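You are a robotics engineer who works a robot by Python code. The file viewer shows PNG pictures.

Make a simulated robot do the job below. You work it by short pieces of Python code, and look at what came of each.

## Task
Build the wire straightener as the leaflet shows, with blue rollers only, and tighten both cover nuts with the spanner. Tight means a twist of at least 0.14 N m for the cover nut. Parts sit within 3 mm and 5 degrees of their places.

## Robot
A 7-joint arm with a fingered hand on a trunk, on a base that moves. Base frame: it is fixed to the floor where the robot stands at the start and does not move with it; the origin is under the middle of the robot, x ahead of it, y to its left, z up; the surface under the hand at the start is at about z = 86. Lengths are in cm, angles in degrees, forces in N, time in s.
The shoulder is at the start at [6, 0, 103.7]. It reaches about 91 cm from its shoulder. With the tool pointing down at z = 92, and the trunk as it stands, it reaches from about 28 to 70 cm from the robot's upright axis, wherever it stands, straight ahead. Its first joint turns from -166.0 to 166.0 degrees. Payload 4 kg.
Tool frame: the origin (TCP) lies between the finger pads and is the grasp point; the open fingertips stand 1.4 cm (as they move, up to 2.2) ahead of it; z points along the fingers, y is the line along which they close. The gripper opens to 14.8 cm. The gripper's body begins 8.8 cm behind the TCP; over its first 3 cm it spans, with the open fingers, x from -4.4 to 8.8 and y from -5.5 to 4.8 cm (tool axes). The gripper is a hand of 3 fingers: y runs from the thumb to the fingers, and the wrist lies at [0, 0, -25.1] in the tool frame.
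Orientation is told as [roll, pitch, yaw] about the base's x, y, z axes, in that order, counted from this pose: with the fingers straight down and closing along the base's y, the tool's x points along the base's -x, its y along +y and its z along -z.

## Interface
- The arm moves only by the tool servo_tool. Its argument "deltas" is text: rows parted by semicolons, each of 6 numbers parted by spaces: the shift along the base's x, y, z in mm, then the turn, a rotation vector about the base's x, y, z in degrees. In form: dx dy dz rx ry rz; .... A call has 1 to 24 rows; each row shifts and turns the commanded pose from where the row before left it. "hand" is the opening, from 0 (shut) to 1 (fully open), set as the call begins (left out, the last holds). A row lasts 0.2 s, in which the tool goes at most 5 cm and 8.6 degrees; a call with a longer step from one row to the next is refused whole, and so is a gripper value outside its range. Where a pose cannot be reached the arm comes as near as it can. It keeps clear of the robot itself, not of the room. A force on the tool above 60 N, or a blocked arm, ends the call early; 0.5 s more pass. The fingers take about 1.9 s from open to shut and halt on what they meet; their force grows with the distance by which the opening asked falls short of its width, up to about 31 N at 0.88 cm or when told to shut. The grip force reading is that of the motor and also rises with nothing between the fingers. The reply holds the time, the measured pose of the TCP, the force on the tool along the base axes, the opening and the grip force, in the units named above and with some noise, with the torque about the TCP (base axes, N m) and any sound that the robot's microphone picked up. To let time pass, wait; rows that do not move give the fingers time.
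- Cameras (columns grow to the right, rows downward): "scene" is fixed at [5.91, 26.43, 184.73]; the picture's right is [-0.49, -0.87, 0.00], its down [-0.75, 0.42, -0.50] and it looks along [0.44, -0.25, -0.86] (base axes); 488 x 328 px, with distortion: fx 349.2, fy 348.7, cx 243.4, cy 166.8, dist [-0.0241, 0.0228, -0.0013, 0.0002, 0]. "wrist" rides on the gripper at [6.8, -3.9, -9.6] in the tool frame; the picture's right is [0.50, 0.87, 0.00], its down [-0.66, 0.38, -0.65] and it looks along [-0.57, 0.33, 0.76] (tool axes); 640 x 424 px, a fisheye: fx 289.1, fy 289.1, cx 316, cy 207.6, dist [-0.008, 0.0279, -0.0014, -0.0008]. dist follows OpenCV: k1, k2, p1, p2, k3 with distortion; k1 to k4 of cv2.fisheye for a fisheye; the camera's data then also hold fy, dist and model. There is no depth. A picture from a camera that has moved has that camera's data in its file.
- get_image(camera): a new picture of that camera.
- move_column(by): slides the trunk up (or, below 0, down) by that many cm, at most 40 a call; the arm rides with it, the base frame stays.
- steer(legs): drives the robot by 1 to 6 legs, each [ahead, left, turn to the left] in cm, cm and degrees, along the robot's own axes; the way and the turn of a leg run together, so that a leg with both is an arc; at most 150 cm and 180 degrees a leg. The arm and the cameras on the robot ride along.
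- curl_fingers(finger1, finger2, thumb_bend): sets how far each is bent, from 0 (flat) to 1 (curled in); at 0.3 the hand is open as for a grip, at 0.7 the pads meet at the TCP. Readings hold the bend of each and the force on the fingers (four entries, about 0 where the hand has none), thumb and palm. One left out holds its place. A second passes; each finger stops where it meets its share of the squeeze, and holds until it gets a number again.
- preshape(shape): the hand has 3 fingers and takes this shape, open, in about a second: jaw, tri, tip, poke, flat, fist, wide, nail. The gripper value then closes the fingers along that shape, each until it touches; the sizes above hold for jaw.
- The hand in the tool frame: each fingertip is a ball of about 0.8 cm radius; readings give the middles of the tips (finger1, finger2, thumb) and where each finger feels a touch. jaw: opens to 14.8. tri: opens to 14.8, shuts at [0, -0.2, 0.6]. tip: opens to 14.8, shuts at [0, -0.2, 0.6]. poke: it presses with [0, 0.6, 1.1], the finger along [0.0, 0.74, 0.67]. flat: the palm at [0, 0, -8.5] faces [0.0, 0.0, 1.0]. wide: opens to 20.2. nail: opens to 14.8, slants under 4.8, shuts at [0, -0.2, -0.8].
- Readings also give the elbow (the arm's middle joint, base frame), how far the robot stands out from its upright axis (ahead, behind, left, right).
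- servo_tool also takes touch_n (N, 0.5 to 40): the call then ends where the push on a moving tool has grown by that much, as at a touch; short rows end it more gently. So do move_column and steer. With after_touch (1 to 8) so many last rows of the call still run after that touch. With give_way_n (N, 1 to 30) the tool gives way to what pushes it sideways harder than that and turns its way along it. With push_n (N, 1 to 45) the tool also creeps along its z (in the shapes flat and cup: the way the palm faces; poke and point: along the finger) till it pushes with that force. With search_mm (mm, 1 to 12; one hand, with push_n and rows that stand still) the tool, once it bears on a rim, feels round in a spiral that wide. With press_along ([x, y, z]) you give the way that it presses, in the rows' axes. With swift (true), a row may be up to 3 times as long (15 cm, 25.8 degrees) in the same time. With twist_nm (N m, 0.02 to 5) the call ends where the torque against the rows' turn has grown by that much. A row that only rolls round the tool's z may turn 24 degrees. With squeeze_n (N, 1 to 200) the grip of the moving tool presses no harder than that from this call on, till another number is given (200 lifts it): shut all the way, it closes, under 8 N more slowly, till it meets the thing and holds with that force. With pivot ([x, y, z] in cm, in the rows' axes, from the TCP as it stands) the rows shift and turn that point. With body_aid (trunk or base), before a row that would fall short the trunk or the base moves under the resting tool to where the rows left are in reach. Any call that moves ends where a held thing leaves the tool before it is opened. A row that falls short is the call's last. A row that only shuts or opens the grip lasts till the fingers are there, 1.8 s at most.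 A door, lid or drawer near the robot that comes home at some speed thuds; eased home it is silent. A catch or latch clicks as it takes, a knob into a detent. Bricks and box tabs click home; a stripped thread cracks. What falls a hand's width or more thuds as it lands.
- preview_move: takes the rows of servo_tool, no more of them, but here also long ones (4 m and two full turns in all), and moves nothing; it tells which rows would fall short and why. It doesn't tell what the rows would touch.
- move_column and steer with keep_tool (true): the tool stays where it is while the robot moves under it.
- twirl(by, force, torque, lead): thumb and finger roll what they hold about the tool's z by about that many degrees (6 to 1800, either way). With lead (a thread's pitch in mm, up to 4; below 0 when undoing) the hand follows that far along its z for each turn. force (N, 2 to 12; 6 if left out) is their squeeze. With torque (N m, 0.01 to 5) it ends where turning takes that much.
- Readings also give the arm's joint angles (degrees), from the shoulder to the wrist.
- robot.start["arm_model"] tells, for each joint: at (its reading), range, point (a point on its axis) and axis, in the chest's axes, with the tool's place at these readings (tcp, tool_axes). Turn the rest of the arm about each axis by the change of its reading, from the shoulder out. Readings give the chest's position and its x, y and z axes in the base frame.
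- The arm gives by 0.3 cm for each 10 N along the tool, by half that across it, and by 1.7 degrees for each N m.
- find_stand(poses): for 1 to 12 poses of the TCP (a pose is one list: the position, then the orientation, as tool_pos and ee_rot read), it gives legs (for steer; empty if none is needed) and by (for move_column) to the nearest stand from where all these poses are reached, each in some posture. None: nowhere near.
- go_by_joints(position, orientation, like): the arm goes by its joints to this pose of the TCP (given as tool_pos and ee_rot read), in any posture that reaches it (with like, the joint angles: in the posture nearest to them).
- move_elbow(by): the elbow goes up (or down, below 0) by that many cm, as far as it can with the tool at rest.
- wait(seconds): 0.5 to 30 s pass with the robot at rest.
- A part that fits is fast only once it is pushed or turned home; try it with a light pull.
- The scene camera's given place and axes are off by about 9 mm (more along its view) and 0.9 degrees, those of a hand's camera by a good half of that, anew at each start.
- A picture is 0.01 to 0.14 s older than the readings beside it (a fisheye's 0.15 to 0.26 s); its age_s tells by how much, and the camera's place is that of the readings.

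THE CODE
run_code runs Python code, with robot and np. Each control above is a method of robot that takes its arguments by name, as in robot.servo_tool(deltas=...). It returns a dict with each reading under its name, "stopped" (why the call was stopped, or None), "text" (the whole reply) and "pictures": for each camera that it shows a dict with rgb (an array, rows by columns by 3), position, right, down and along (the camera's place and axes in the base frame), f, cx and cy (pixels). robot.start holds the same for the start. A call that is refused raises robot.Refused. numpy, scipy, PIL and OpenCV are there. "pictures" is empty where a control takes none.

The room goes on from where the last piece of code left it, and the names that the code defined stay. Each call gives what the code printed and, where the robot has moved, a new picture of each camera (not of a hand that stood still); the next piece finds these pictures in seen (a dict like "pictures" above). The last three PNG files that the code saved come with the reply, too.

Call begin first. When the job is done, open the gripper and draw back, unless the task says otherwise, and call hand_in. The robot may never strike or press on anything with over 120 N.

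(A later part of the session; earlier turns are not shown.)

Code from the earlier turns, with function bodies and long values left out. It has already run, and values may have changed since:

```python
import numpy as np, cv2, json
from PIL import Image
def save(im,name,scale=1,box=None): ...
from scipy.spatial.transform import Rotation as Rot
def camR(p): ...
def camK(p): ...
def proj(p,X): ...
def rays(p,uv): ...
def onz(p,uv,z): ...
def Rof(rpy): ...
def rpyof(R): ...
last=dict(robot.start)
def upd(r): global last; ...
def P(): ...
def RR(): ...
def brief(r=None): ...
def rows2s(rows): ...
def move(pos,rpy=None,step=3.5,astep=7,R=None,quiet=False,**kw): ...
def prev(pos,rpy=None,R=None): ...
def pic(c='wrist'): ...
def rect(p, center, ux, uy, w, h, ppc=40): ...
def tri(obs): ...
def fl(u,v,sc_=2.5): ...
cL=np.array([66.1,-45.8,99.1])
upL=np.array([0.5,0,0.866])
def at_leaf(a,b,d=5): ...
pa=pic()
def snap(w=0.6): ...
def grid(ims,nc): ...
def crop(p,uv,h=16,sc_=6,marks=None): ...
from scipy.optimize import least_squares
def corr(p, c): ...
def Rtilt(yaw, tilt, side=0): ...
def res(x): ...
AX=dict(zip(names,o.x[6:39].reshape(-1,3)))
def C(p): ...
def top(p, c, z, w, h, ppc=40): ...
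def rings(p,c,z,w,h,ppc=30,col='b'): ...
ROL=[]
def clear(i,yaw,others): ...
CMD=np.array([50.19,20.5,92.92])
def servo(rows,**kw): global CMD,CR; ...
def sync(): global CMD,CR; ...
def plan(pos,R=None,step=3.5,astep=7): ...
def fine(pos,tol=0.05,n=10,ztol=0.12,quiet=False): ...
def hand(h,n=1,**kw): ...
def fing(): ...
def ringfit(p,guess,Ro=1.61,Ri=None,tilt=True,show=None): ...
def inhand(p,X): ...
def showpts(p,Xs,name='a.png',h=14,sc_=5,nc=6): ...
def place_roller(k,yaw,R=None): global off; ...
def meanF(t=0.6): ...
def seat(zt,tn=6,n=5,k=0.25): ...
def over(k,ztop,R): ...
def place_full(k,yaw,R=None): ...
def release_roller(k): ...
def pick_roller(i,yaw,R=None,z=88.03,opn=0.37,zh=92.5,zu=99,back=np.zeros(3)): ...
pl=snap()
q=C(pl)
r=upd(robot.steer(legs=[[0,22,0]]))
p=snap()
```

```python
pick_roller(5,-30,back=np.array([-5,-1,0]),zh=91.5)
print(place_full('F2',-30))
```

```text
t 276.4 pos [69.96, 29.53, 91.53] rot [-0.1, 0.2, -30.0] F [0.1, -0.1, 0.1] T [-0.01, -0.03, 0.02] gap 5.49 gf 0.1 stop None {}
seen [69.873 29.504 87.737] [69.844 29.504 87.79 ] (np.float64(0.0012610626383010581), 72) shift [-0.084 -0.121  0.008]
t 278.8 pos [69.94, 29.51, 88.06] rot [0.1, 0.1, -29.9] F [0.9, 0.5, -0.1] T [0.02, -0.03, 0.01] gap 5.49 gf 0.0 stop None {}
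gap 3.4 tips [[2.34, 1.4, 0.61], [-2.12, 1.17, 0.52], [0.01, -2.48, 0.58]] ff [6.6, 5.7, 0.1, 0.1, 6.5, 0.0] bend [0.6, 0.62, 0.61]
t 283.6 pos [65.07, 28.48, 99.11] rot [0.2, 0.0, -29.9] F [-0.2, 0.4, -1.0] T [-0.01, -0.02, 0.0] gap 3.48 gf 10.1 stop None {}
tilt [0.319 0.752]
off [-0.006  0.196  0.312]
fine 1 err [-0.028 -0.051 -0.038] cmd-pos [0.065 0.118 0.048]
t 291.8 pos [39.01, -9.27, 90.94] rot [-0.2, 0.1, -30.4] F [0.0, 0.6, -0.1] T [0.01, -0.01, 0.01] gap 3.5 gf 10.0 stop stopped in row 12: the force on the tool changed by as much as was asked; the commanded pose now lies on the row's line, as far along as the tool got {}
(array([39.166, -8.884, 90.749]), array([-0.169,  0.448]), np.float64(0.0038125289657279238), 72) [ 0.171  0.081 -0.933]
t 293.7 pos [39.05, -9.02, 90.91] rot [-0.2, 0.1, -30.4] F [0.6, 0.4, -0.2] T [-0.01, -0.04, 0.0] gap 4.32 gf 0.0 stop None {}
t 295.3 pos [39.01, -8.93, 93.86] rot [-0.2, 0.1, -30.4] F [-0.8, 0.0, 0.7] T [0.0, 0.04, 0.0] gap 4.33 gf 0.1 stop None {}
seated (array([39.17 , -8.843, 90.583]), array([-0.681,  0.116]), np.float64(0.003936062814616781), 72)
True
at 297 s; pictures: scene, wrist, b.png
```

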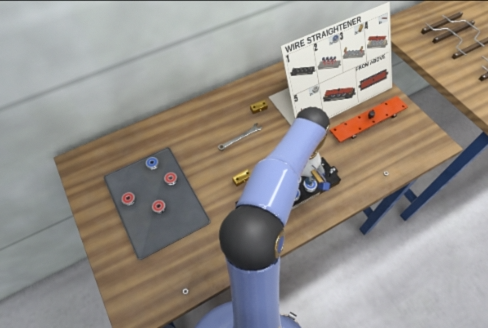

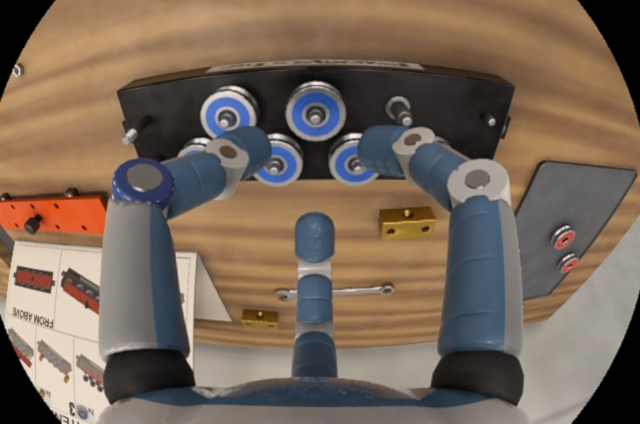

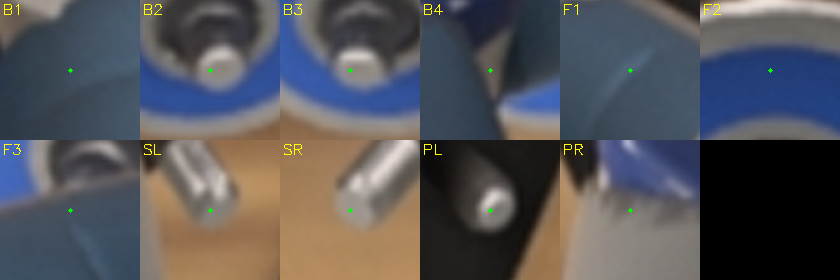

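```python
def lean(R,az,t):  # fingers point outward (towards azimuth az) by t degrees
    a=np.radians(az); return Rot.from_rotvec(t*np.array([np.sin(a),-np.cos(a),0]),degrees=True).as_matrix()@R
R6=lean(Rof([0,0,5]),0,2.5); print(R6[:,2])
pick_roller(6,0,R=R6,back=np.array([-6,0,0]),zh=91,z=88.12)
p=snap(); g=ringfit(p,P()); print(g,inhand(p,g[0]))
```

```text
[ 0.044  0.    -0.999]
t 300.8 pos [71.21, 23.44, 91.11] rot [-0.2, -2.4, 5.2] F [0.2, 0.0, -0.5] T [0.02, -0.01, -0.01] gap 5.44 gf 0.0 stop None {}
seen [71.413 23.466 87.775] [71.405 23.461 87.79 ] (np.float64(0.0008876796836975176), 72) shift [-0.018  0.009 -0.007]
t 302.9 pos [71.49, 23.4, 87.92] rot [-0.2, -2.5, 5.3] F [-0.2, -0.4, -0.1] T [0.04, 0.0, 0.03] gap 5.44 gf 0.1 stop None {}
gap 3.47 tips [[2.26, 1.41, 0.56], [-2.1, 1.21, 0.55], [-0.02, -2.56, 0.66]] ff [6.9, 5.4, 0.0, 0.0, 6.7, 0.0] bend [0.6, 0.62, 0.61]
t 307.6 pos [65.56, 23.71, 98.91] rot [-0.2, -2.7, 5.2] F [-0.8, -0.6, -0.5] T [0.0, 0.0, 0.0] gap 3.47 gf 9.6 stop None {}
(array([65.492, 23.8  , 98.58 ]), array([-1.043, -0.941]), np.float64(0.004363649596682118), 72) [0.061 0.127 0.317]
at 308 s; pictures: scene, wrist
```

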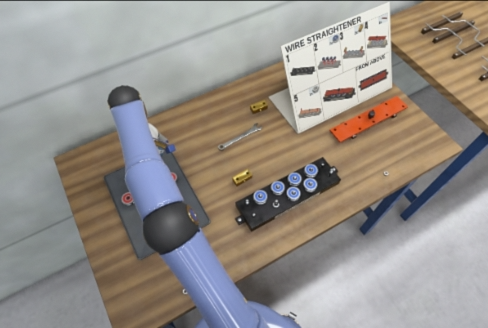

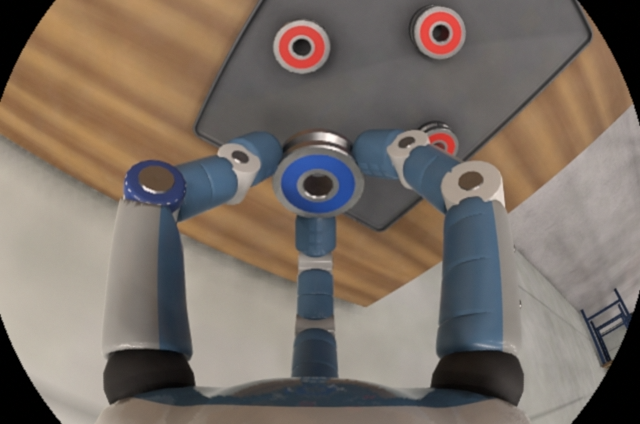

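```python
R6p=Rot.from_euler('z',-35,degrees=True).as_matrix()@lean(Rof([0,0,5]),0,2.0)
print(place_full('F1',0,R=R6p))
```

```text
tilt [0.23  0.173]
off [0.045 0.309 0.392]
fine 2 err [-0.045 -0.029 -0.096] cmd-pos [-0.019 -0.005 -0.025]
t 316.4 pos [38.93, -3.18, 90.81] rot [-0.1, -1.9, -29.7] F [0.5, 1.8, -0.3] T [0.03, 0.01, -0.03] gap 3.48 gf 9.5 stop stopped in row 12: the force on the tool changed by as much as was asked; the commanded pose now lies on the row's line, as far along as the tool got {}
(array([39.035, -2.994, 90.7  ]), array([-0.172,  0.397]), np.float64(0.004405321907122506), 72) [ 0.073 -0.008 -0.956]
t 318.3 pos [38.84, -3.22, 90.88] rot [-0.1, -1.9, -29.7] F [0.1, -0.2, -0.9] T [-0.01, 0.01, -0.01] gap 4.41 gf 0.1 stop None {}
t 319.9 pos [38.78, -3.33, 94.02] rot [-0.1, -1.9, -29.7] F [-0.6, -0.7, -1.3] T [0.01, -0.01, -0.05] gap 4.41 gf 0.1 stop None {}
seated (array([39.085, -2.836, 90.635]), array([0.004, 0.393]), np.float64(0.0032469490017412728), 72)
True
at 322 s; pictures: scene, wrist, b.png
```

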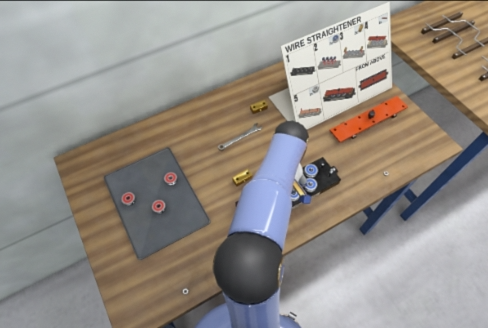

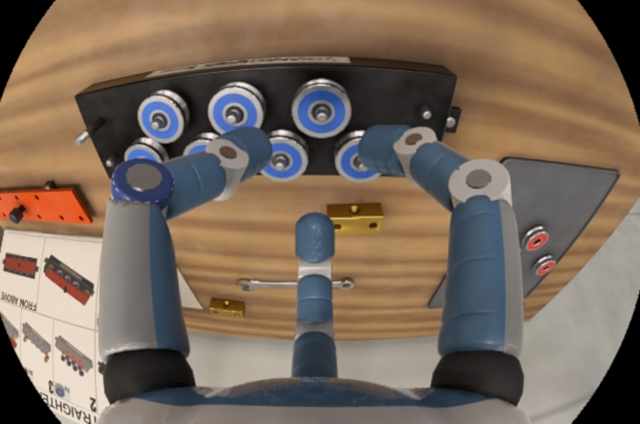

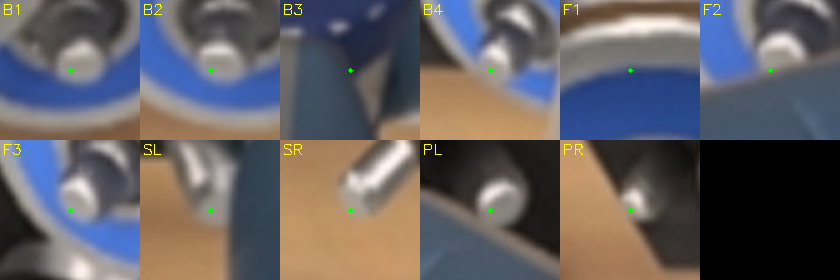

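```python
move([44,30,103],[0,0,-30],hand=1)
r=upd(robot.steer(legs=[[0,-34,0]])); sync(); brief(); print(r['robot x, y, heading'],r['chest position'])
G=[]
for pos,yaw in [([52,0.7,95],-30),([56,0.7,95],-30),([52.5,4,95],60),([52.5,-3,96],-120)]:
    move(pos,[0,0,yaw],quiet=True); p=snap(); G.append(p); brief(); print(last['joint angles'])
Image.fromarray(grid([top(C(t),[52.5,0.7],88.2,10,10,70) for t in G],2)).save('a.png')
```

```text
t 324.0 pos [43.94, 30.03, 103.14] rot [-0.1, -0.3, -30.5] F [0.0, -0.2, 0.1] T [-0.01, -0.02, 0.0] gap 14.73 gf 0.1 stop None {}
t 326.4 pos [43.78, -3.72, 103.11] rot [0.2, -0.2, -30.4] F [-0.3, -0.3, 0.5] T [-0.04, -0.02, -0.04] gap 14.73 gf 0.1 stop None {}
[-0.17, -11.88, -0.2] [-0.13, -11.74, 103.82]
t 328.3 pos [52.06, 0.52, 94.79] rot [-0.3, 0.0, -29.9] F [-0.2, -0.3, 0.2] T [-0.03, 0.01, -0.01] gap 14.73 gf 0.1 stop None {}
[-27.2, 26.5, -15.9, 93.6, 7.8, 61.2, -51.2]
t 329.7 pos [55.97, 0.43, 94.93] rot [-0.2, 0.1, -29.9] F [-0.7, -0.3, -0.3] T [-0.04, 0.0, 0.03] gap 14.73 gf 0.0 stop None {}
[-24.4, 32.7, -15.3, 83.4, 8.8, 65.3, -52.5]
t 333.2 pos [52.57, 3.84, 95.09] rot [0.1, 0.0, 59.8] F [-0.6, 0.4, -0.7] T [0.01, -0.02, 0.02] gap 14.73 gf 0.1 stop None {}
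[-15.9, 28.0, 3.9, 89.7, -2.0, 62.4, -129.7]
t 339.6 pos [52.51, -2.96, 95.94] rot [0.1, 0.1, -120.2] F [-0.5, 0.5, 0.0] T [0.01, -0.01, -0.03] gap 14.73 gf 0.1 stop None {}
[-36.4, 27.9, -34.4, 93.8, 17.2, 63.6, 27.3]
at 340 s; pictures: scene, wrist, a.png
```

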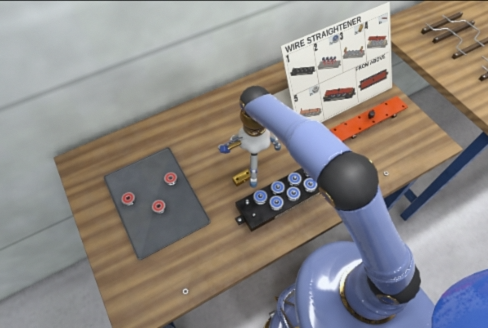

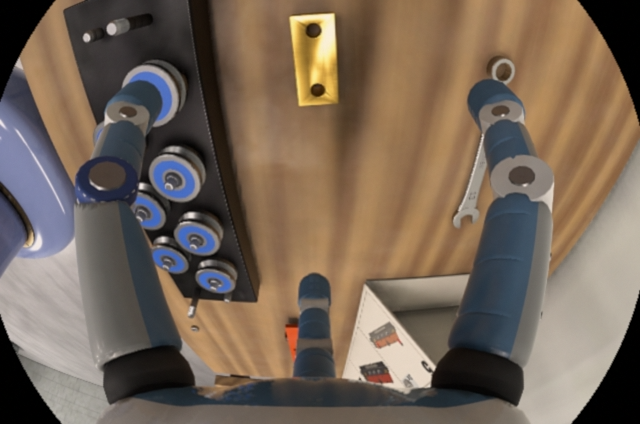

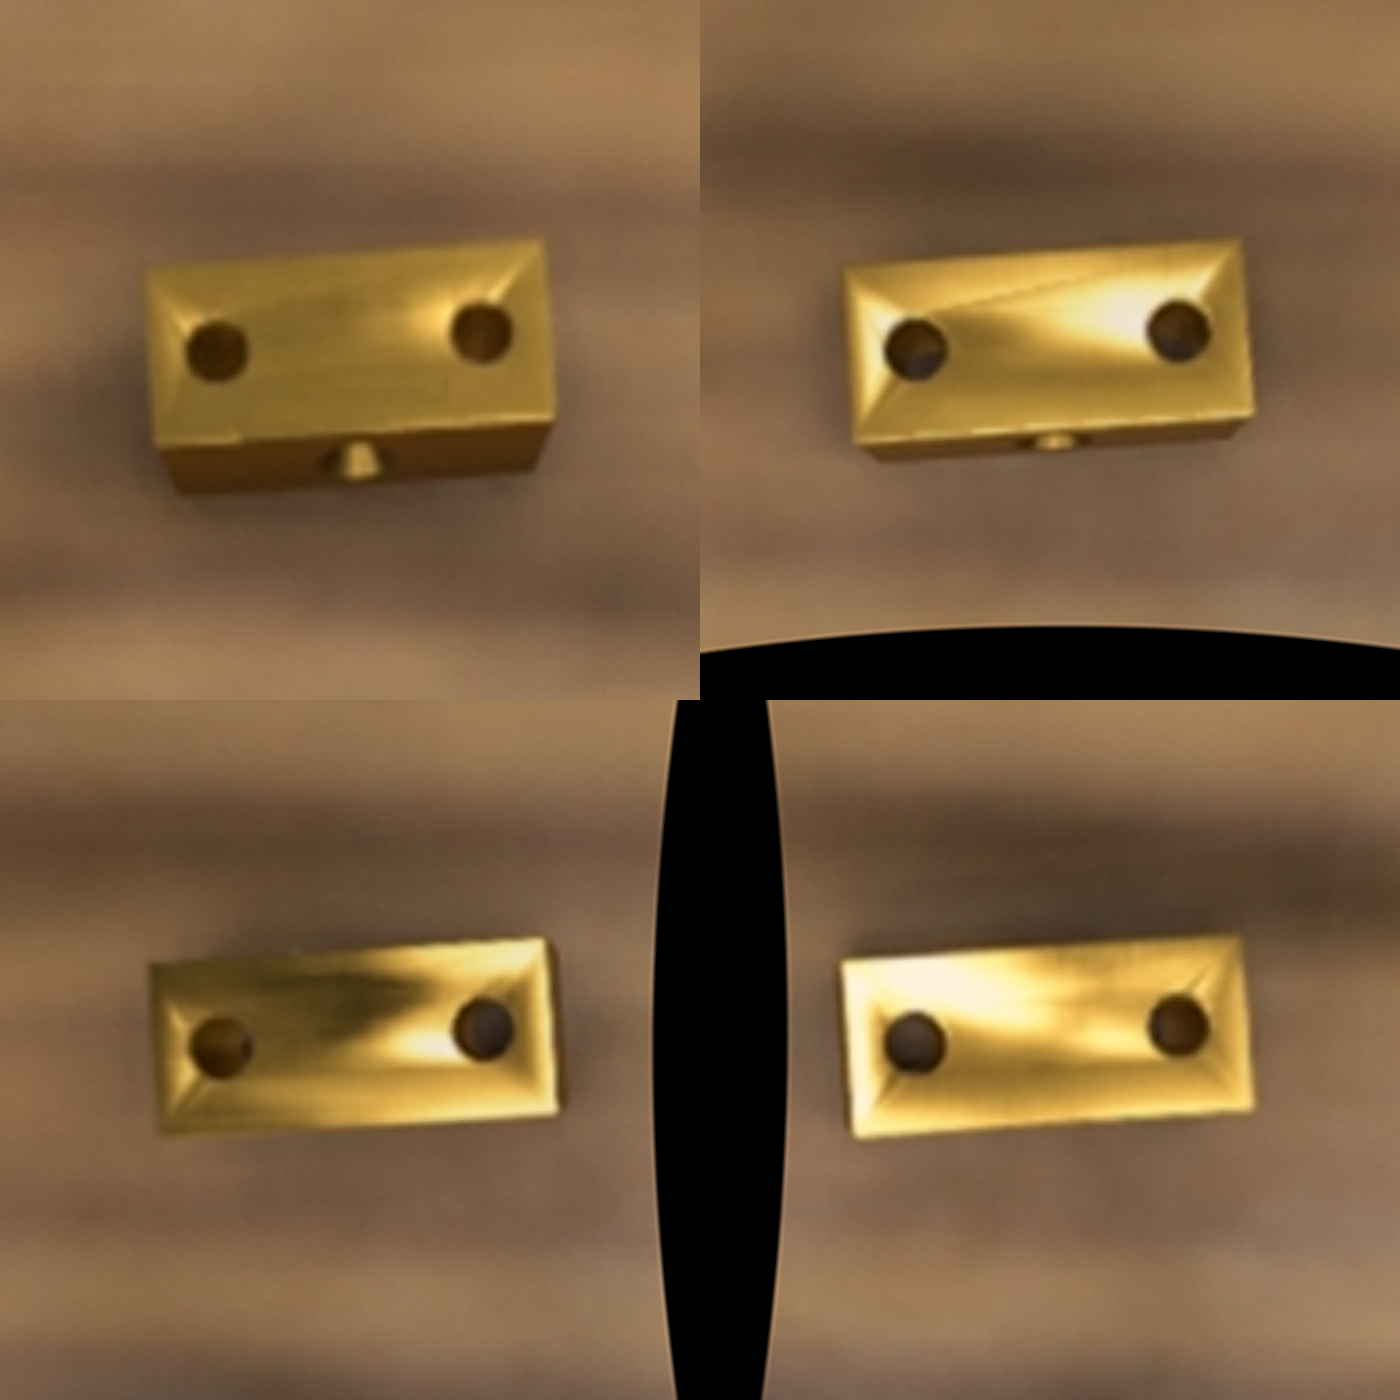

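```python
move([54,0.7,97],[0,0,-170],quiet=True); move([56,0.7,95],[0,0,-210]); print(last['joint angles'])
p=snap(); G.append(p)
q=C(p); uv=proj(q,[52.6,0.7,87.2])[0]
a=crop(p,uv,70,5)
uv=proj(C(G[0]),[52.6,0.7,87.2])[0]; b=crop(G[0],uv,70,5)
Image.fromarray(np.hstack([a,b])[::-1,::-1].copy()).save('a.png')
Image.fromarray(rect(pa,cL+upL*3.5+np.array([0,-10,0]),[0,-1,0],-upL,21,14,70)).save('b.png')
```

```text
t 343.3 pos [56.09, 0.72, 95.08] rot [-0.1, 0.1, 150.1] F [-1.1, 0.5, 0.1] T [0.02, 0.0, 0.02] gap 14.73 gf 0.0 stop None {}
[-46.5, 41.0, -51.0, 83.5, 32.5, 70.9, 111.5]
at 344 s; pictures: scene, wrist, a.png, b.png
```

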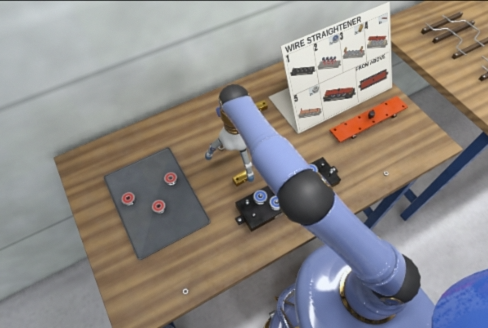

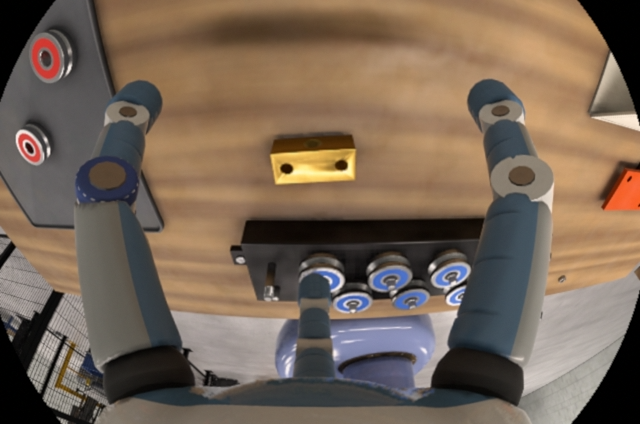

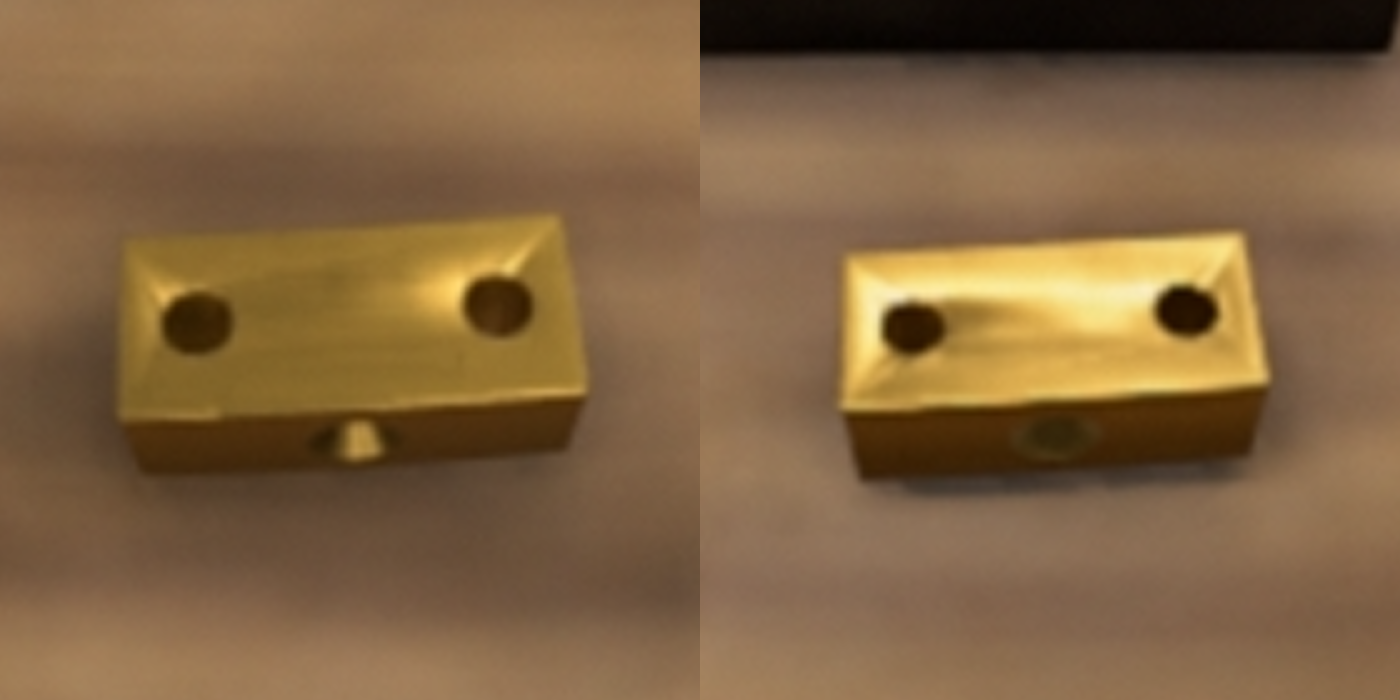

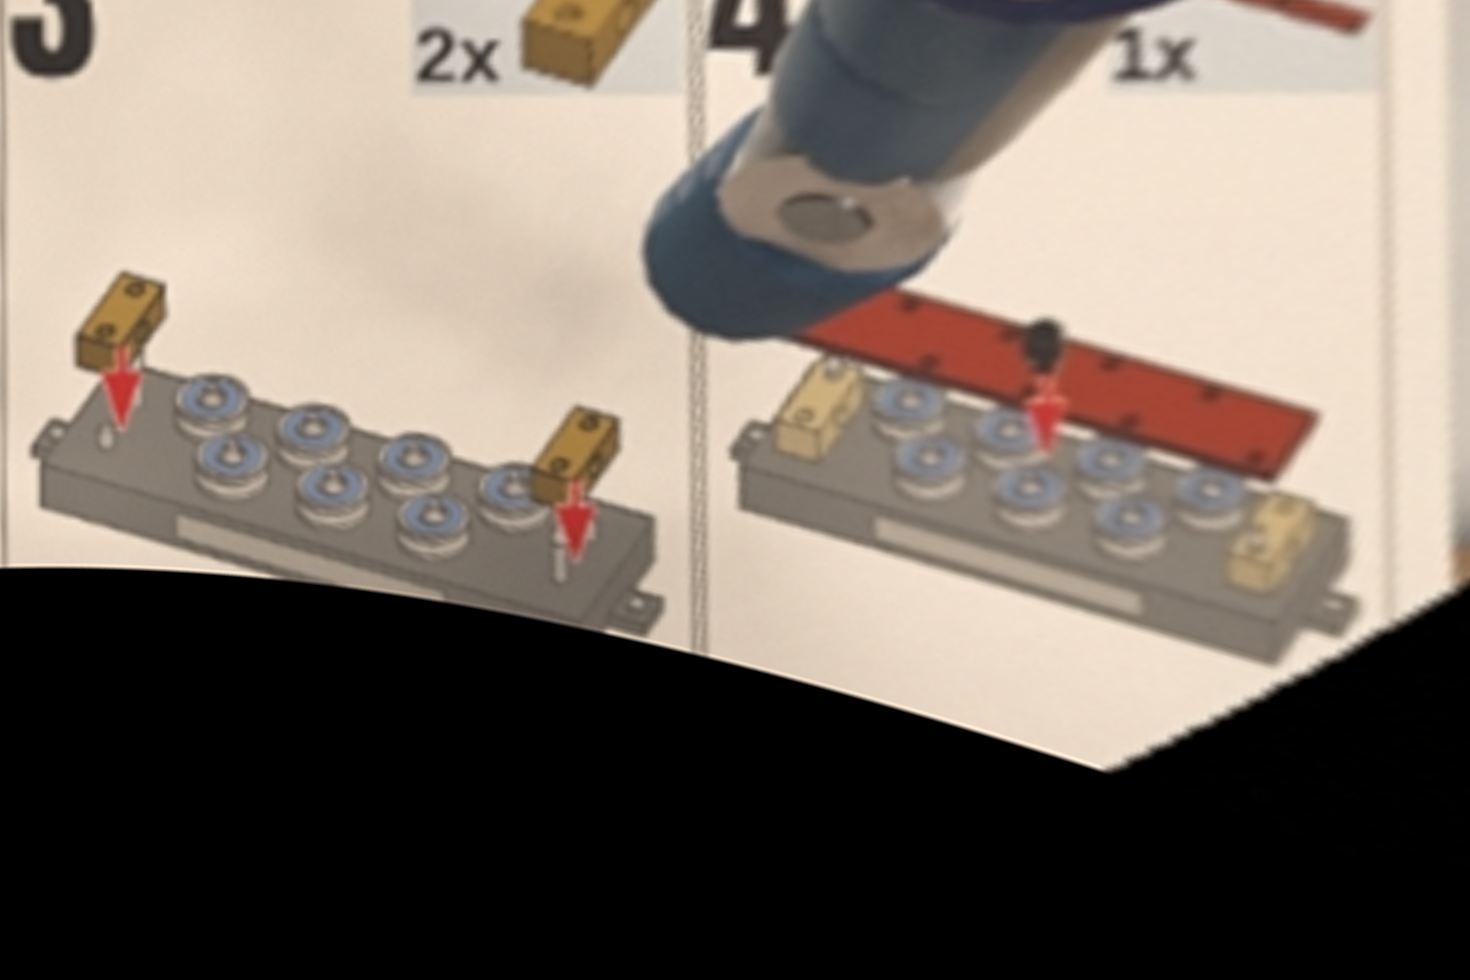

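```python
def darkhole(p,g,rad=0.45,ppc=80,name=None):
    # centre of a dark hole near g on plane z=g[2]
    q=C(p); g=np.array(g,float)
    for it in range(2):
        im=top(q,g,g[2],2.4,2.4,ppc).astype(np.float32); v=cv2.GaussianBlur(im[...,0],(0,0),1.5); c0=im.shape[0]/2
        pts=[]
        rr=np.arange(rad*0.4,rad*1.7,0.01)
        for a in np.radians(np.arange(0,360,10)):
            w=cv2.remap(v,(c0+rr*ppc*np.cos(a)).astype(np.float32)[None],(c0+rr*ppc*np.sin(a)).astype(np.float32)[None],cv2.INTER_LINEAR)[0]
            j=np.argmax(np.gradient(cv2.GaussianBlur(np.log(w+30)[None],(0,0),2)[0])); pts.append([g[0]-rr[j]*np.sin(a),g[1]-rr[j]*np.cos(a)])
        pts=np.array(pts)
        o_=least_squares(lambda x:np.linalg.norm(pts-x[:2],axis=1)-x[2],[g[0],g[1],rad],loss='cauchy',f_scale=0.02); g[:2]=o_.x[:2]
    return g,o_.x[2],np.median(abs(o_.fun))
HA=[]
for g0 in ([52.49,2.6,88.2],[52.76,-1.19,88.2]):
    ob=[]
    for t in G:
        g,r_,e=darkhole(t,g0); ob.append((C(t),proj(C(t),g)[0])); print(g,r_,e)
    X,e=tri(ob); print('->',X,e); HA.append(X)
cA=(HA[0]+HA[1])/2; d=HA[0]-HA[1]; azA=np.degrees(np.arctan2(d[1],d[0])); print(cA,azA,np.linalg.norm(d))
yw=azA-180; Rg=Rof([0,0,yw]); tg=cA+Rg@np.array([0,0.68,0])
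move([tg[0],tg[1],96],[0,0,-150],quiet=True,hand=0.45)
move([tg[0],tg[1],92],R=Rg)
```

```text
[52.474  2.601 88.2  ] 0.42660108129363683 0.008275190200725396
[52.506  2.619 88.2  ] 0.42753319395012845 0.00571750323248249
[52.539  2.543 88.2  ] 0.43545831035757976 0.006032000839442581
[52.596  2.633 88.2  ] 0.42917302614468184 0.009484084017998579
[52.589  2.6   88.2  ] 0.39075956600822886 0.006589253152776142
-> [52.544  2.615 88.08 ] [[-0.0, 0.2], [-0.3, 0.1], [-0.1, 0.4], [-0.9, 0.1], [-0.0, -0.4]]
[52.741 -1.176 88.2  ] 0.42201187806526447 0.007680791980350932
[52.767 -1.132 88.2  ] 0.42217793106386103 0.003685416321727142
[52.798 -1.204 88.2  ] 0.42875328754694064 0.002424377935985572
[52.845 -1.132 88.2  ] 0.41911574083860215 0.007655487085854423
[52.885 -1.185 88.2  ] 0.40332940560613223 0.011160933428346287
-> [52.812 -1.179 88.062] [[0.2, 0.1], [-0.6, 0.2], [-0.2, 0.1], [-0.5, 0.1], [-0.3, -0.2]]
[52.678  0.718 88.071] 94.0357365473401 3.8036600908778304
t 348.6 pos [53.47, 0.78, 92.01] rot [0.1, -0.1, -85.9] F [0.3, -0.6, 0.1] T [-0.01, 0.0, -0.02] gap 6.66 gf 0.1 stop None {}
at 349 s; pictures: scene, wrist
```

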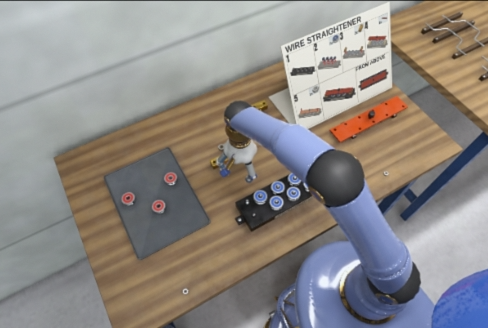

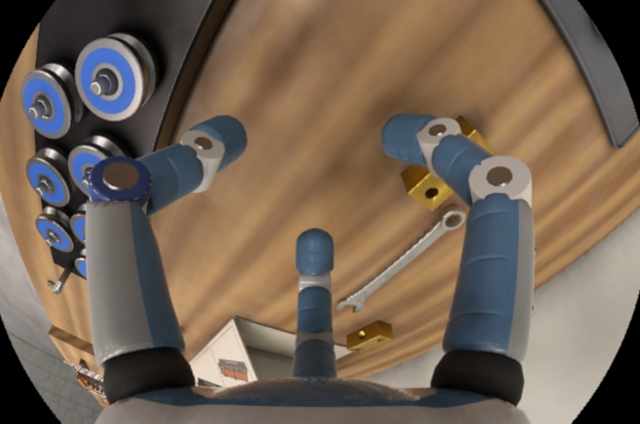

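```python
print(last['text'])
move([53.4,0.8,97],quiet=True,hand=1)
move([58,5,97],[0,0,-30])
p=snap(); G=[p]
Image.fromarray(top(C(p),[62,0],88.07,30,24,45)).save('a.png')
```

```text
t: 348.6
tool_pos: [53.47, 0.78, 92.01]
ee_rot: [0.1, -0.1, -85.9]
force: [0.3, -0.6, 0.1]
ft_torque: [-0.01, 0.0, -0.02]
finger_gap: 6.66
gripper_force: 0.1
shape: tri
bend: [0.52, 0.52, 0.52]
finger forces: [0.0, 0.0, 0.0, 0.1, 0.1, 0.1]
fingertips: [[3.59, 2.0, 0.52], [-3.55, 2.11, 0.53], [0.0, -4.14, 0.65]]
joint angles: [-33.5, 31.8, -25.4, 92.6, 15.1, 58.9, -0.7]
elbow: [23.77, -2.0, 130.62]
joints allow a turn about the tool's z of: [200.0, -230.0]
trunk travel left (down, up): [-47.3, 11.7]
robot x, y, heading: [-0.17, -11.85, -0.2]
stands out: [58.5, 28.5, 31.6, 28.7]
chest position: [-0.13, -11.77, 103.84]
chest axes: [[1.0, -0.0031, 0.0], [0.0031, 1.0, 0.0], [0.0, 0.0, 1.0]]
t 351.5 pos [58.19, 5.09, 96.99] rot [-0.1, 0.0, -30.0] F [0.4, -0.3, 0.4] T [-0.05, 0.0, -0.01] gap 14.75 gf 0.0 stop None {}
at 352 s; pictures: scene, wrist, a.png
```

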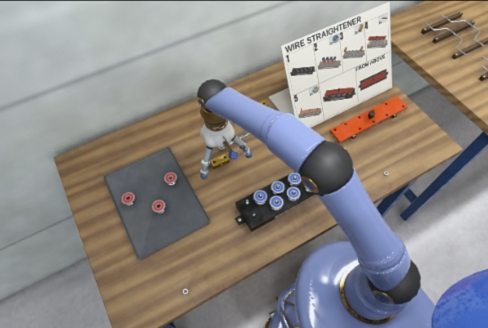

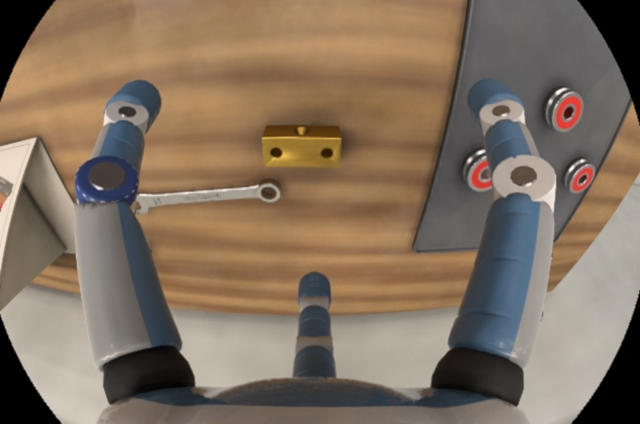

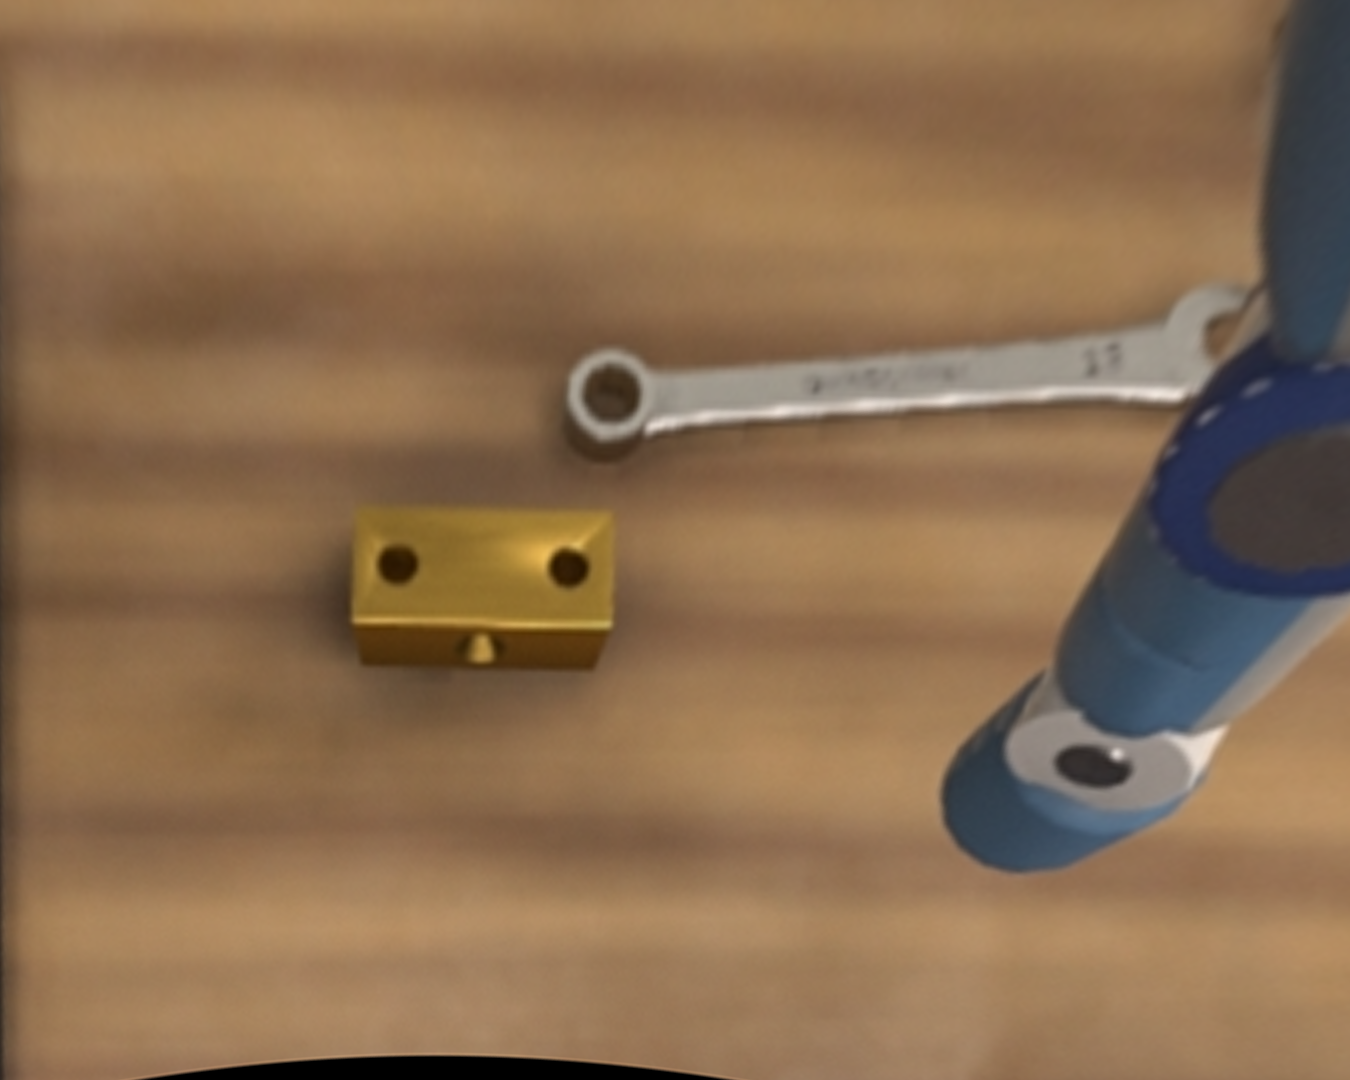

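```python
def guide_pose(p,c,az,z):
    u=np.array([np.cos(np.radians(az)),np.sin(np.radians(az)),0]); c=np.array([c[0],c[1],z])
    h=[darkhole(p,c+s_*1.9*u) for s_ in (1,-1)]
    d=h[0][0]-h[1][0]
    return (h[0][0]+h[1][0])/2,np.degrees(np.arctan2(d[1],d[0])),np.linalg.norm(d),[round(x[1],3) for x in h],[round(x[2],3) for x in h]
g=guide_pose(p,[61.42,4.27],89,88.07); print(g)
cA,azA=g[0],g[1]
Rg=Rof([0,0,azA-180]); tg=cA+Rg@np.array([0,0.68,0])
move([tg[0],tg[1],95],R=Rg,hand=0.42,quiet=True)
move([tg[0],tg[1],91],R=Rg)
p=snap(); print(guide_pose(p,cA,azA,88.07)); fing()
```

```text
(array([61.426,  4.269, 88.07 ]), np.float64(88.85410905348373), np.float64(3.7992397189001146), [np.float64(0.412), np.float64(0.403)], [np.float64(0.008), np.float64(0.007)])
t 355.1 pos [62.16, 4.43, 91.07] rot [-0.2, 0.2, -91.0] F [-0.8, 1.0, 0.3] T [-0.02, 0.0, 0.0] gap 6.23 gf 0.0 stop None {}
(array([61.581,  4.161, 88.07 ]), np.float64(88.94566462762967), np.float64(3.815662003969745), [np.float64(0.443), np.float64(0.414)], [np.float64(0.005), np.float64(0.005)])
gap 6.23 tips [[3.32, 1.92, 0.59], [-3.36, 1.95, 0.62], [-0.04, -3.83, 0.59]] ff [0.0, 0.1, 0.0, 0.0, 0.0, 0.0] bend [0.53, 0.53, 0.53]
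at 356 s; pictures: scene, wrist
```

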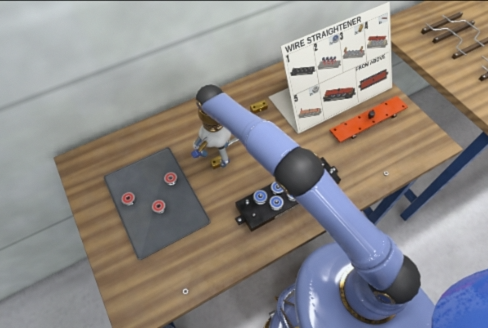

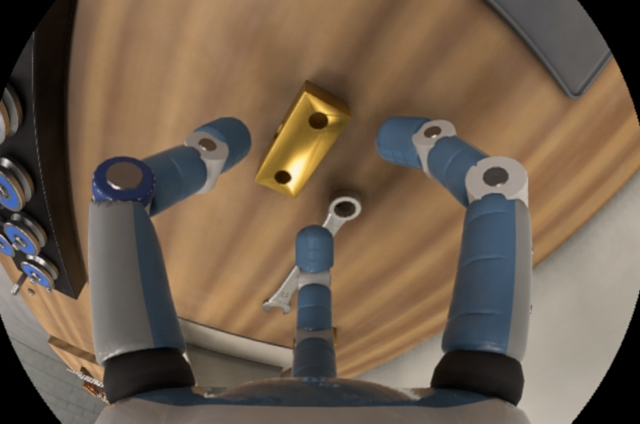

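```python
cA=np.array([61.54,4.2,88.07]); tg=cA+Rg@np.array([0,0.72,0])
move([tg[0],tg[1],87.85],R=Rg,step=0.6,touch_n=4)
fine([tg[0],tg[1],87.85],tol=0.1,n=4)
hand(0,squeeze_n=12); hand(0,3); brief(); fing()
p=snap(); print(guide_pose(p,cA,azA,88.07)); Image.fromarray(p['rgb']).save('a.png')
move(CMD+[0,0,2],step=0.5); fing()
```

```text
t 357.4 pos [62.13, 4.27, 87.82] rot [-0.2, 0.2, -91.0] F [0.3, -0.6, -0.7] T [0.02, 0.0, 0.04] gap 6.23 gf 0.1 stop None {}
fine 3 err [ 0.01  -0.104 -0.04 ] cmd-pos [ 0.068 -0.072 -0.046]
t 362.0 pos [62.27, 4.29, 87.89] rot [-0.2, 0.2, -91.0] F [1.2, 0.4, 0.2] T [0.0, 0.03, -0.02] gap 3.12 gf 11.9 stop None {}
gap 3.12 tips [[1.12, 0.88, 0.28], [-1.1, 0.89, 0.27], [0.02, -2.68, 0.67]] ff [7.4, 7.5, 0.1, 0.1, 13.9, 0.0] bend [0.68, 0.68, 0.59]
(array([61.365,  4.217, 88.07 ]), np.float64(88.50507914607769), np.float64(3.819300450885119), [np.float64(0.452), np.float64(0.426)], [np.float64(0.003), np.float64(0.006)])
t 363.8 pos [62.21, 4.13, 89.84] rot [-0.1, 0.2, -91.0] F [-0.4, 0.1, -2.2] T [0.01, 0.0, -0.01] gap 3.12 gf 12.2 stop None {}
gap 3.12 tips [[1.09, 0.96, 0.28], [-1.08, 0.82, 0.27], [-0.09, -2.84, 0.6]] ff [7.3, 7.5, 0.0, 0.0, 15.0, 0.0] bend [0.68, 0.68, 0.59]
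at 364 s; pictures: scene, wrist, a.png
```

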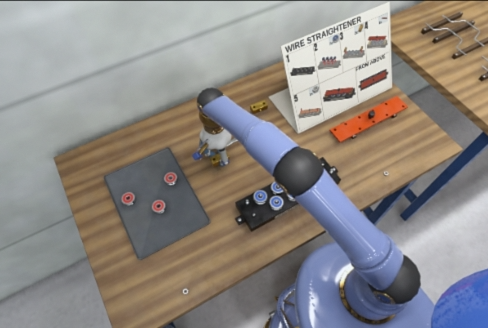

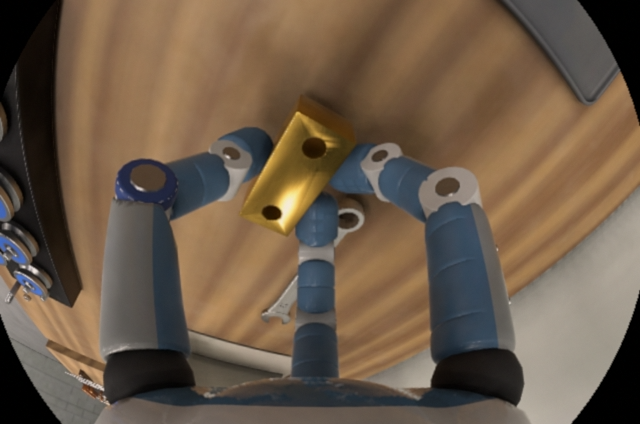

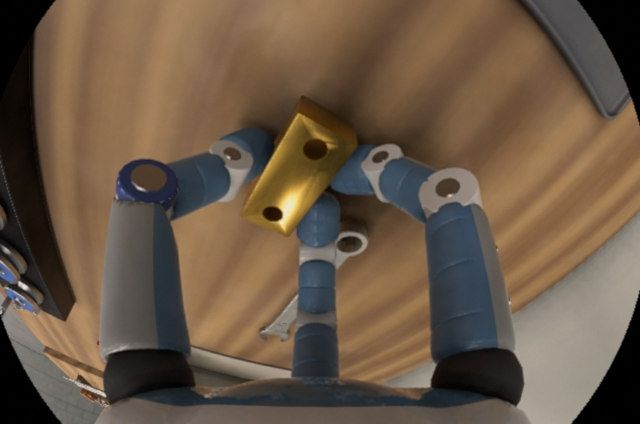

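```python
from scipy.ndimage import map_coordinates, gaussian_filter
def seg(a,b,n=12,m=0.08):
    a=np.array(a,float);b=np.array(b,float); t=np.linspace(m,1-m,n)[:,None]
    return np.c_[a+(b-a)*t,np.tile((b-a)/np.linalg.norm(b-a),(n,1))]
def circ(c,r,n=20,a0=0,a1=360):
    a=np.radians(np.linspace(a0,a1,n,endpoint=False))
    return np.c_[c[0]+r*np.cos(a),c[1]+r*np.sin(a),np.full(n,c[2]),-np.sin(a),np.cos(a),np.zeros(n)]
def posed(M,x):
    R=Rot.from_euler('xyz',x[3:6],degrees=True).as_matrix()
    return M[:,:3]@R.T+x[:3],M[:,3:]@R.T
def edgefit(ps,M,x0,prior=(1,1,1,10,10,10),wins=(6,4,3,2,2),mask=None,cal=True,sig=0.4):
    if isinstance(ps,dict): ps=[ps]
    qs=[C(p) if cal else p for p in ps]; x=np.array(x0,float); x0=x.copy(); prior=np.array(prior,float)
    ims=[gaussian_filter(np.sqrt(p['rgb'].astype(float))*16,(0.6,0.6,0)) for p in ps]
    for w in wins:
        X,Tn=posed(M,x); data=[]
        for q,im in zip(qs,ims):
            uv=proj(q,X); t=proj(q,X+Tn*0.01)-uv; t/=np.linalg.norm(t,axis=1)[:,None]; n=np.c_[-t[:,1],t[:,0]]
            s_=np.arange(-w-1,w+1.01,0.2); S=uv[:,None,:]+s_[None,:,None]*n[:,None,:]
            prof=np.stack([map_coordinates(im[...,c],[S[...,1],S[...,0]],order=1,mode='nearest') for c in range(3)],-1)
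            gr=np.linalg.norm(prof[:,6:]-prof[:,:-6],axis=2); sm=s_[3:-3]
            j=(gr*np.exp(-0.5*(sm/(w*1.3))**2)).argmax(1); st=gr[np.arange(len(j)),j]
            ok=(st>8)&(j>0)&(j<len(sm)-1)&(uv[:,0]>3)&(uv[:,0]<636)&(uv[:,1]>3)&(uv[:,1]<420)
            if mask is not None: ok&=mask(q,uv)
            data.append((uv+sm[j][:,None]*n,n,ok))
        def f(x_):
            X,_=posed(M,x_)
            return np.concatenate([(((proj(q,X)-e)*n).sum(1)/sig)[ok] for q,(e,n,ok) in zip(qs,data)]+[(x_-x0)/prior])
        def loss(z):
            rho=np.array([np.log1p(z),1/(1+z),-1/(1+z)**2]); rho[0,-6:]=z[-6:]; rho[1,-6:]=1; rho[2,-6:]=0; return rho
        o_=least_squares(f,x,loss=loss,f_scale=1.5); x=o_.x
    return x,round(float(np.median(abs(o_.fun[:-6]))*sig),2),len(o_.fun)-6
def overlay(p,M,x,h=90,sc_=5,cal=True,c=None):
    q=C(p) if cal else p; X,_=posed(M,np.array(x,float)); uv=proj(q,X); c=uv.mean(0) if c is None else c
    return crop(p,c,h,sc_,uv)
def gmodel(L=5.7,W=2.5,H=2.0,r=0.42,bottom=()):
    a,b=L/2,W/2
    M=[seg([-a,-b,0],[a,-b,0],20),seg([a,-b,0],[a,b,0]),seg([a,b,0],[-a,b,0],20),seg([-a,b,0],[-a,-b,0]),circ([1.9,0,0],r),circ([-1.9,0,0],r)]
    for s_ in bottom:
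        if s_=='+x': M+=[seg([a,-b,-H],[a,b,-H]),seg([a,-b,0],[a,-b,-H],8),seg([a,b,0],[a,b,-H],8)]
        if s_=='-x': M+=[seg([-a,-b,-H],[-a,b,-H]),seg([-a,-b,0],[-a,-b,-H],8),seg([-a,b,0],[-a,b,-H],8)]
        if s_=='+y': M+=[seg([-a,b,-H],[a,b,-H]),seg([a,b,0],[a,b,-H],8),seg([-a,b,0],[-a,b,-H],8)]
        if s_=='-y': M+=[seg([-a,-b,-H],[a,-b,-H]),seg([a,-b,0],[a,-b,-H],8),seg([-a,-b,0],[-a,-b,-H],8)]
    return np.vstack(M)
pG0=p
for L,W,H in [(5.7,2.5,2.0),(5.7,2.4,2.0),(5.6,2.4,2.0),(5.7,2.5,1.9),(5.7,2.5,2.1),(5.7,2.45,2.2),(5.8,2.5,2.0)]:
    print(L,W,H,edgefit(pG0,gmodel(L,W,H,bottom=['+x']),[61.37,4.22,88.07,0,0,88.5]),edgefit(G[0],gmodel(L,W,H,bottom=['+y']),[61.43,4.27,88.07,0,0,88.8],prior=(1,1,1,.1,.1,10)))
p=snap(); MG=gmodel(bottom=['+x'])
x,e,n=edgefit(p,MG,[61.3,4.1,90.0,0,0,88.5]); print(x,e,n)
Image.fromarray(overlay(p,MG,x)).save('a.png')
```

```text
5.7 2.5 2.0 (array([61.3  ,  4.37 , 88.312, -1.064, -0.932, 88.768]), 0.2, 127) (array([61.269,  4.283, 88.294, -0.051, -0.005, 88.904]), 0.4, 132)
5.7 2.4 2.0 (array([61.249,  4.481, 88.508, -2.046, -2.545, 89.451]), 0.41, 127) (array([61.265,  4.282, 88.333, -0.037, -0.002, 88.94 ]), 0.42, 132)
5.6 2.4 2.0 (array([61.24 ,  4.498, 88.536, -2.156, -1.745, 89.149]), 0.45, 127) (array([61.06 ,  4.298, 88.627, -0.054, -0.004, 88.636]), 0.4, 132)
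5.7 2.5 1.9 (array([61.29 ,  4.393, 88.347, -0.79 , -1.251, 88.772]), 0.21, 127) (array([61.258,  4.283, 88.309, -0.051, -0.011, 88.99 ]), 0.39, 132)
5.7 2.5 2.1 (array([61.309,  4.341, 88.271, -1.684, -0.563, 88.739]), 0.21, 127) (array([61.293,  4.28 , 88.267, -0.069,  0.003, 88.716]), 0.22, 132)
5.7 2.45 2.2 (array([61.271,  4.431, 88.421, -1.444, -1.83 , 89.106]), 0.36, 124) (array([61.293,  4.28 , 88.296, -0.066,  0.012, 88.68 ]), 0.21, 132)
5.8 2.5 2.0 (array([61.32 ,  4.297, 88.223, -1.677, -1.18 , 88.972]), 0.22, 127) (array([61.421,  4.266, 88.048, -0.05 , -0.009, 88.993]), 0.39, 132)
[61.187  4.21  90.218 -1.325 -0.588 88.871] 0.2 121
at 364 s; pictures: scene, wrist, a.png
```

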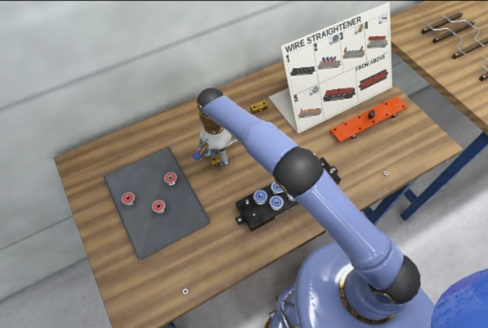

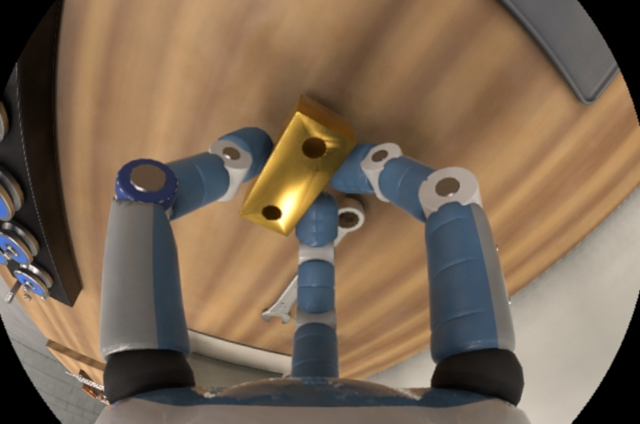

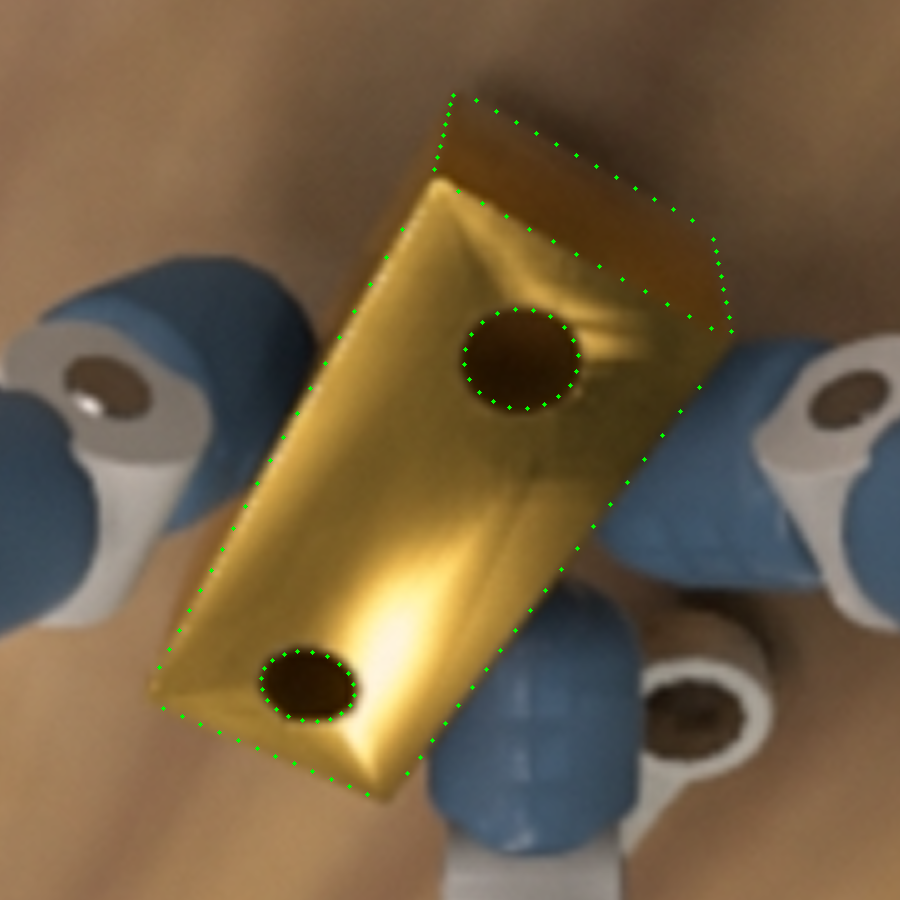

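```python
best=[]
for L in (5.75,5.8,5.85):
  for W in (2.5,2.56,2.62):
    for H in (2.0,2.15):
        x,e,n=edgefit(pG0,gmodel(L,W,H,r=0.44,bottom=['+x']),[61.37,4.22,88.07,0,0,88.5],wins=(4,2,2)); best.append((e,L,W,H,x))
for b in sorted(best,key=lambda t:t[0])[:8]: print(b)
print('AX',AX['SL'],AX['PL'])
```

```text
(0.2, 5.75, 2.56, 2.0, array([61.334,  4.296, 88.188, -0.412, -0.497, 88.515]))
(0.2, 5.75, 2.56, 2.15, array([61.346,  4.261, 88.136, -0.872,  0.008, 88.459]))
(0.2, 5.8, 2.56, 2.0, array([61.343,  4.265, 88.148, -0.403, -0.539, 88.594]))
(0.2, 5.8, 2.56, 2.15, array([61.357,  4.225, 88.091, -1.206, -0.051, 88.504]))
(0.2, 5.8, 2.62, 2.15, array([61.379,  4.192, 88.024, -0.4  ,  0.429, 88.238]))
(0.2, 5.85, 2.56, 2.0, array([61.351,  4.234, 88.112, -0.561, -0.631, 88.649]))
(0.2, 5.85, 2.62, 2.15, array([61.388,  4.159, 87.982, -0.446,  0.354, 88.306]))
(0.21, 5.75, 2.5, 2.0, array([61.312,  4.332, 88.262, -1.126, -1.001, 88.832]))
AX [42.793  4.546 92.504] [38.953  4.495 90.274]
at 364 s; pictures: none, as the robot has not moved
```

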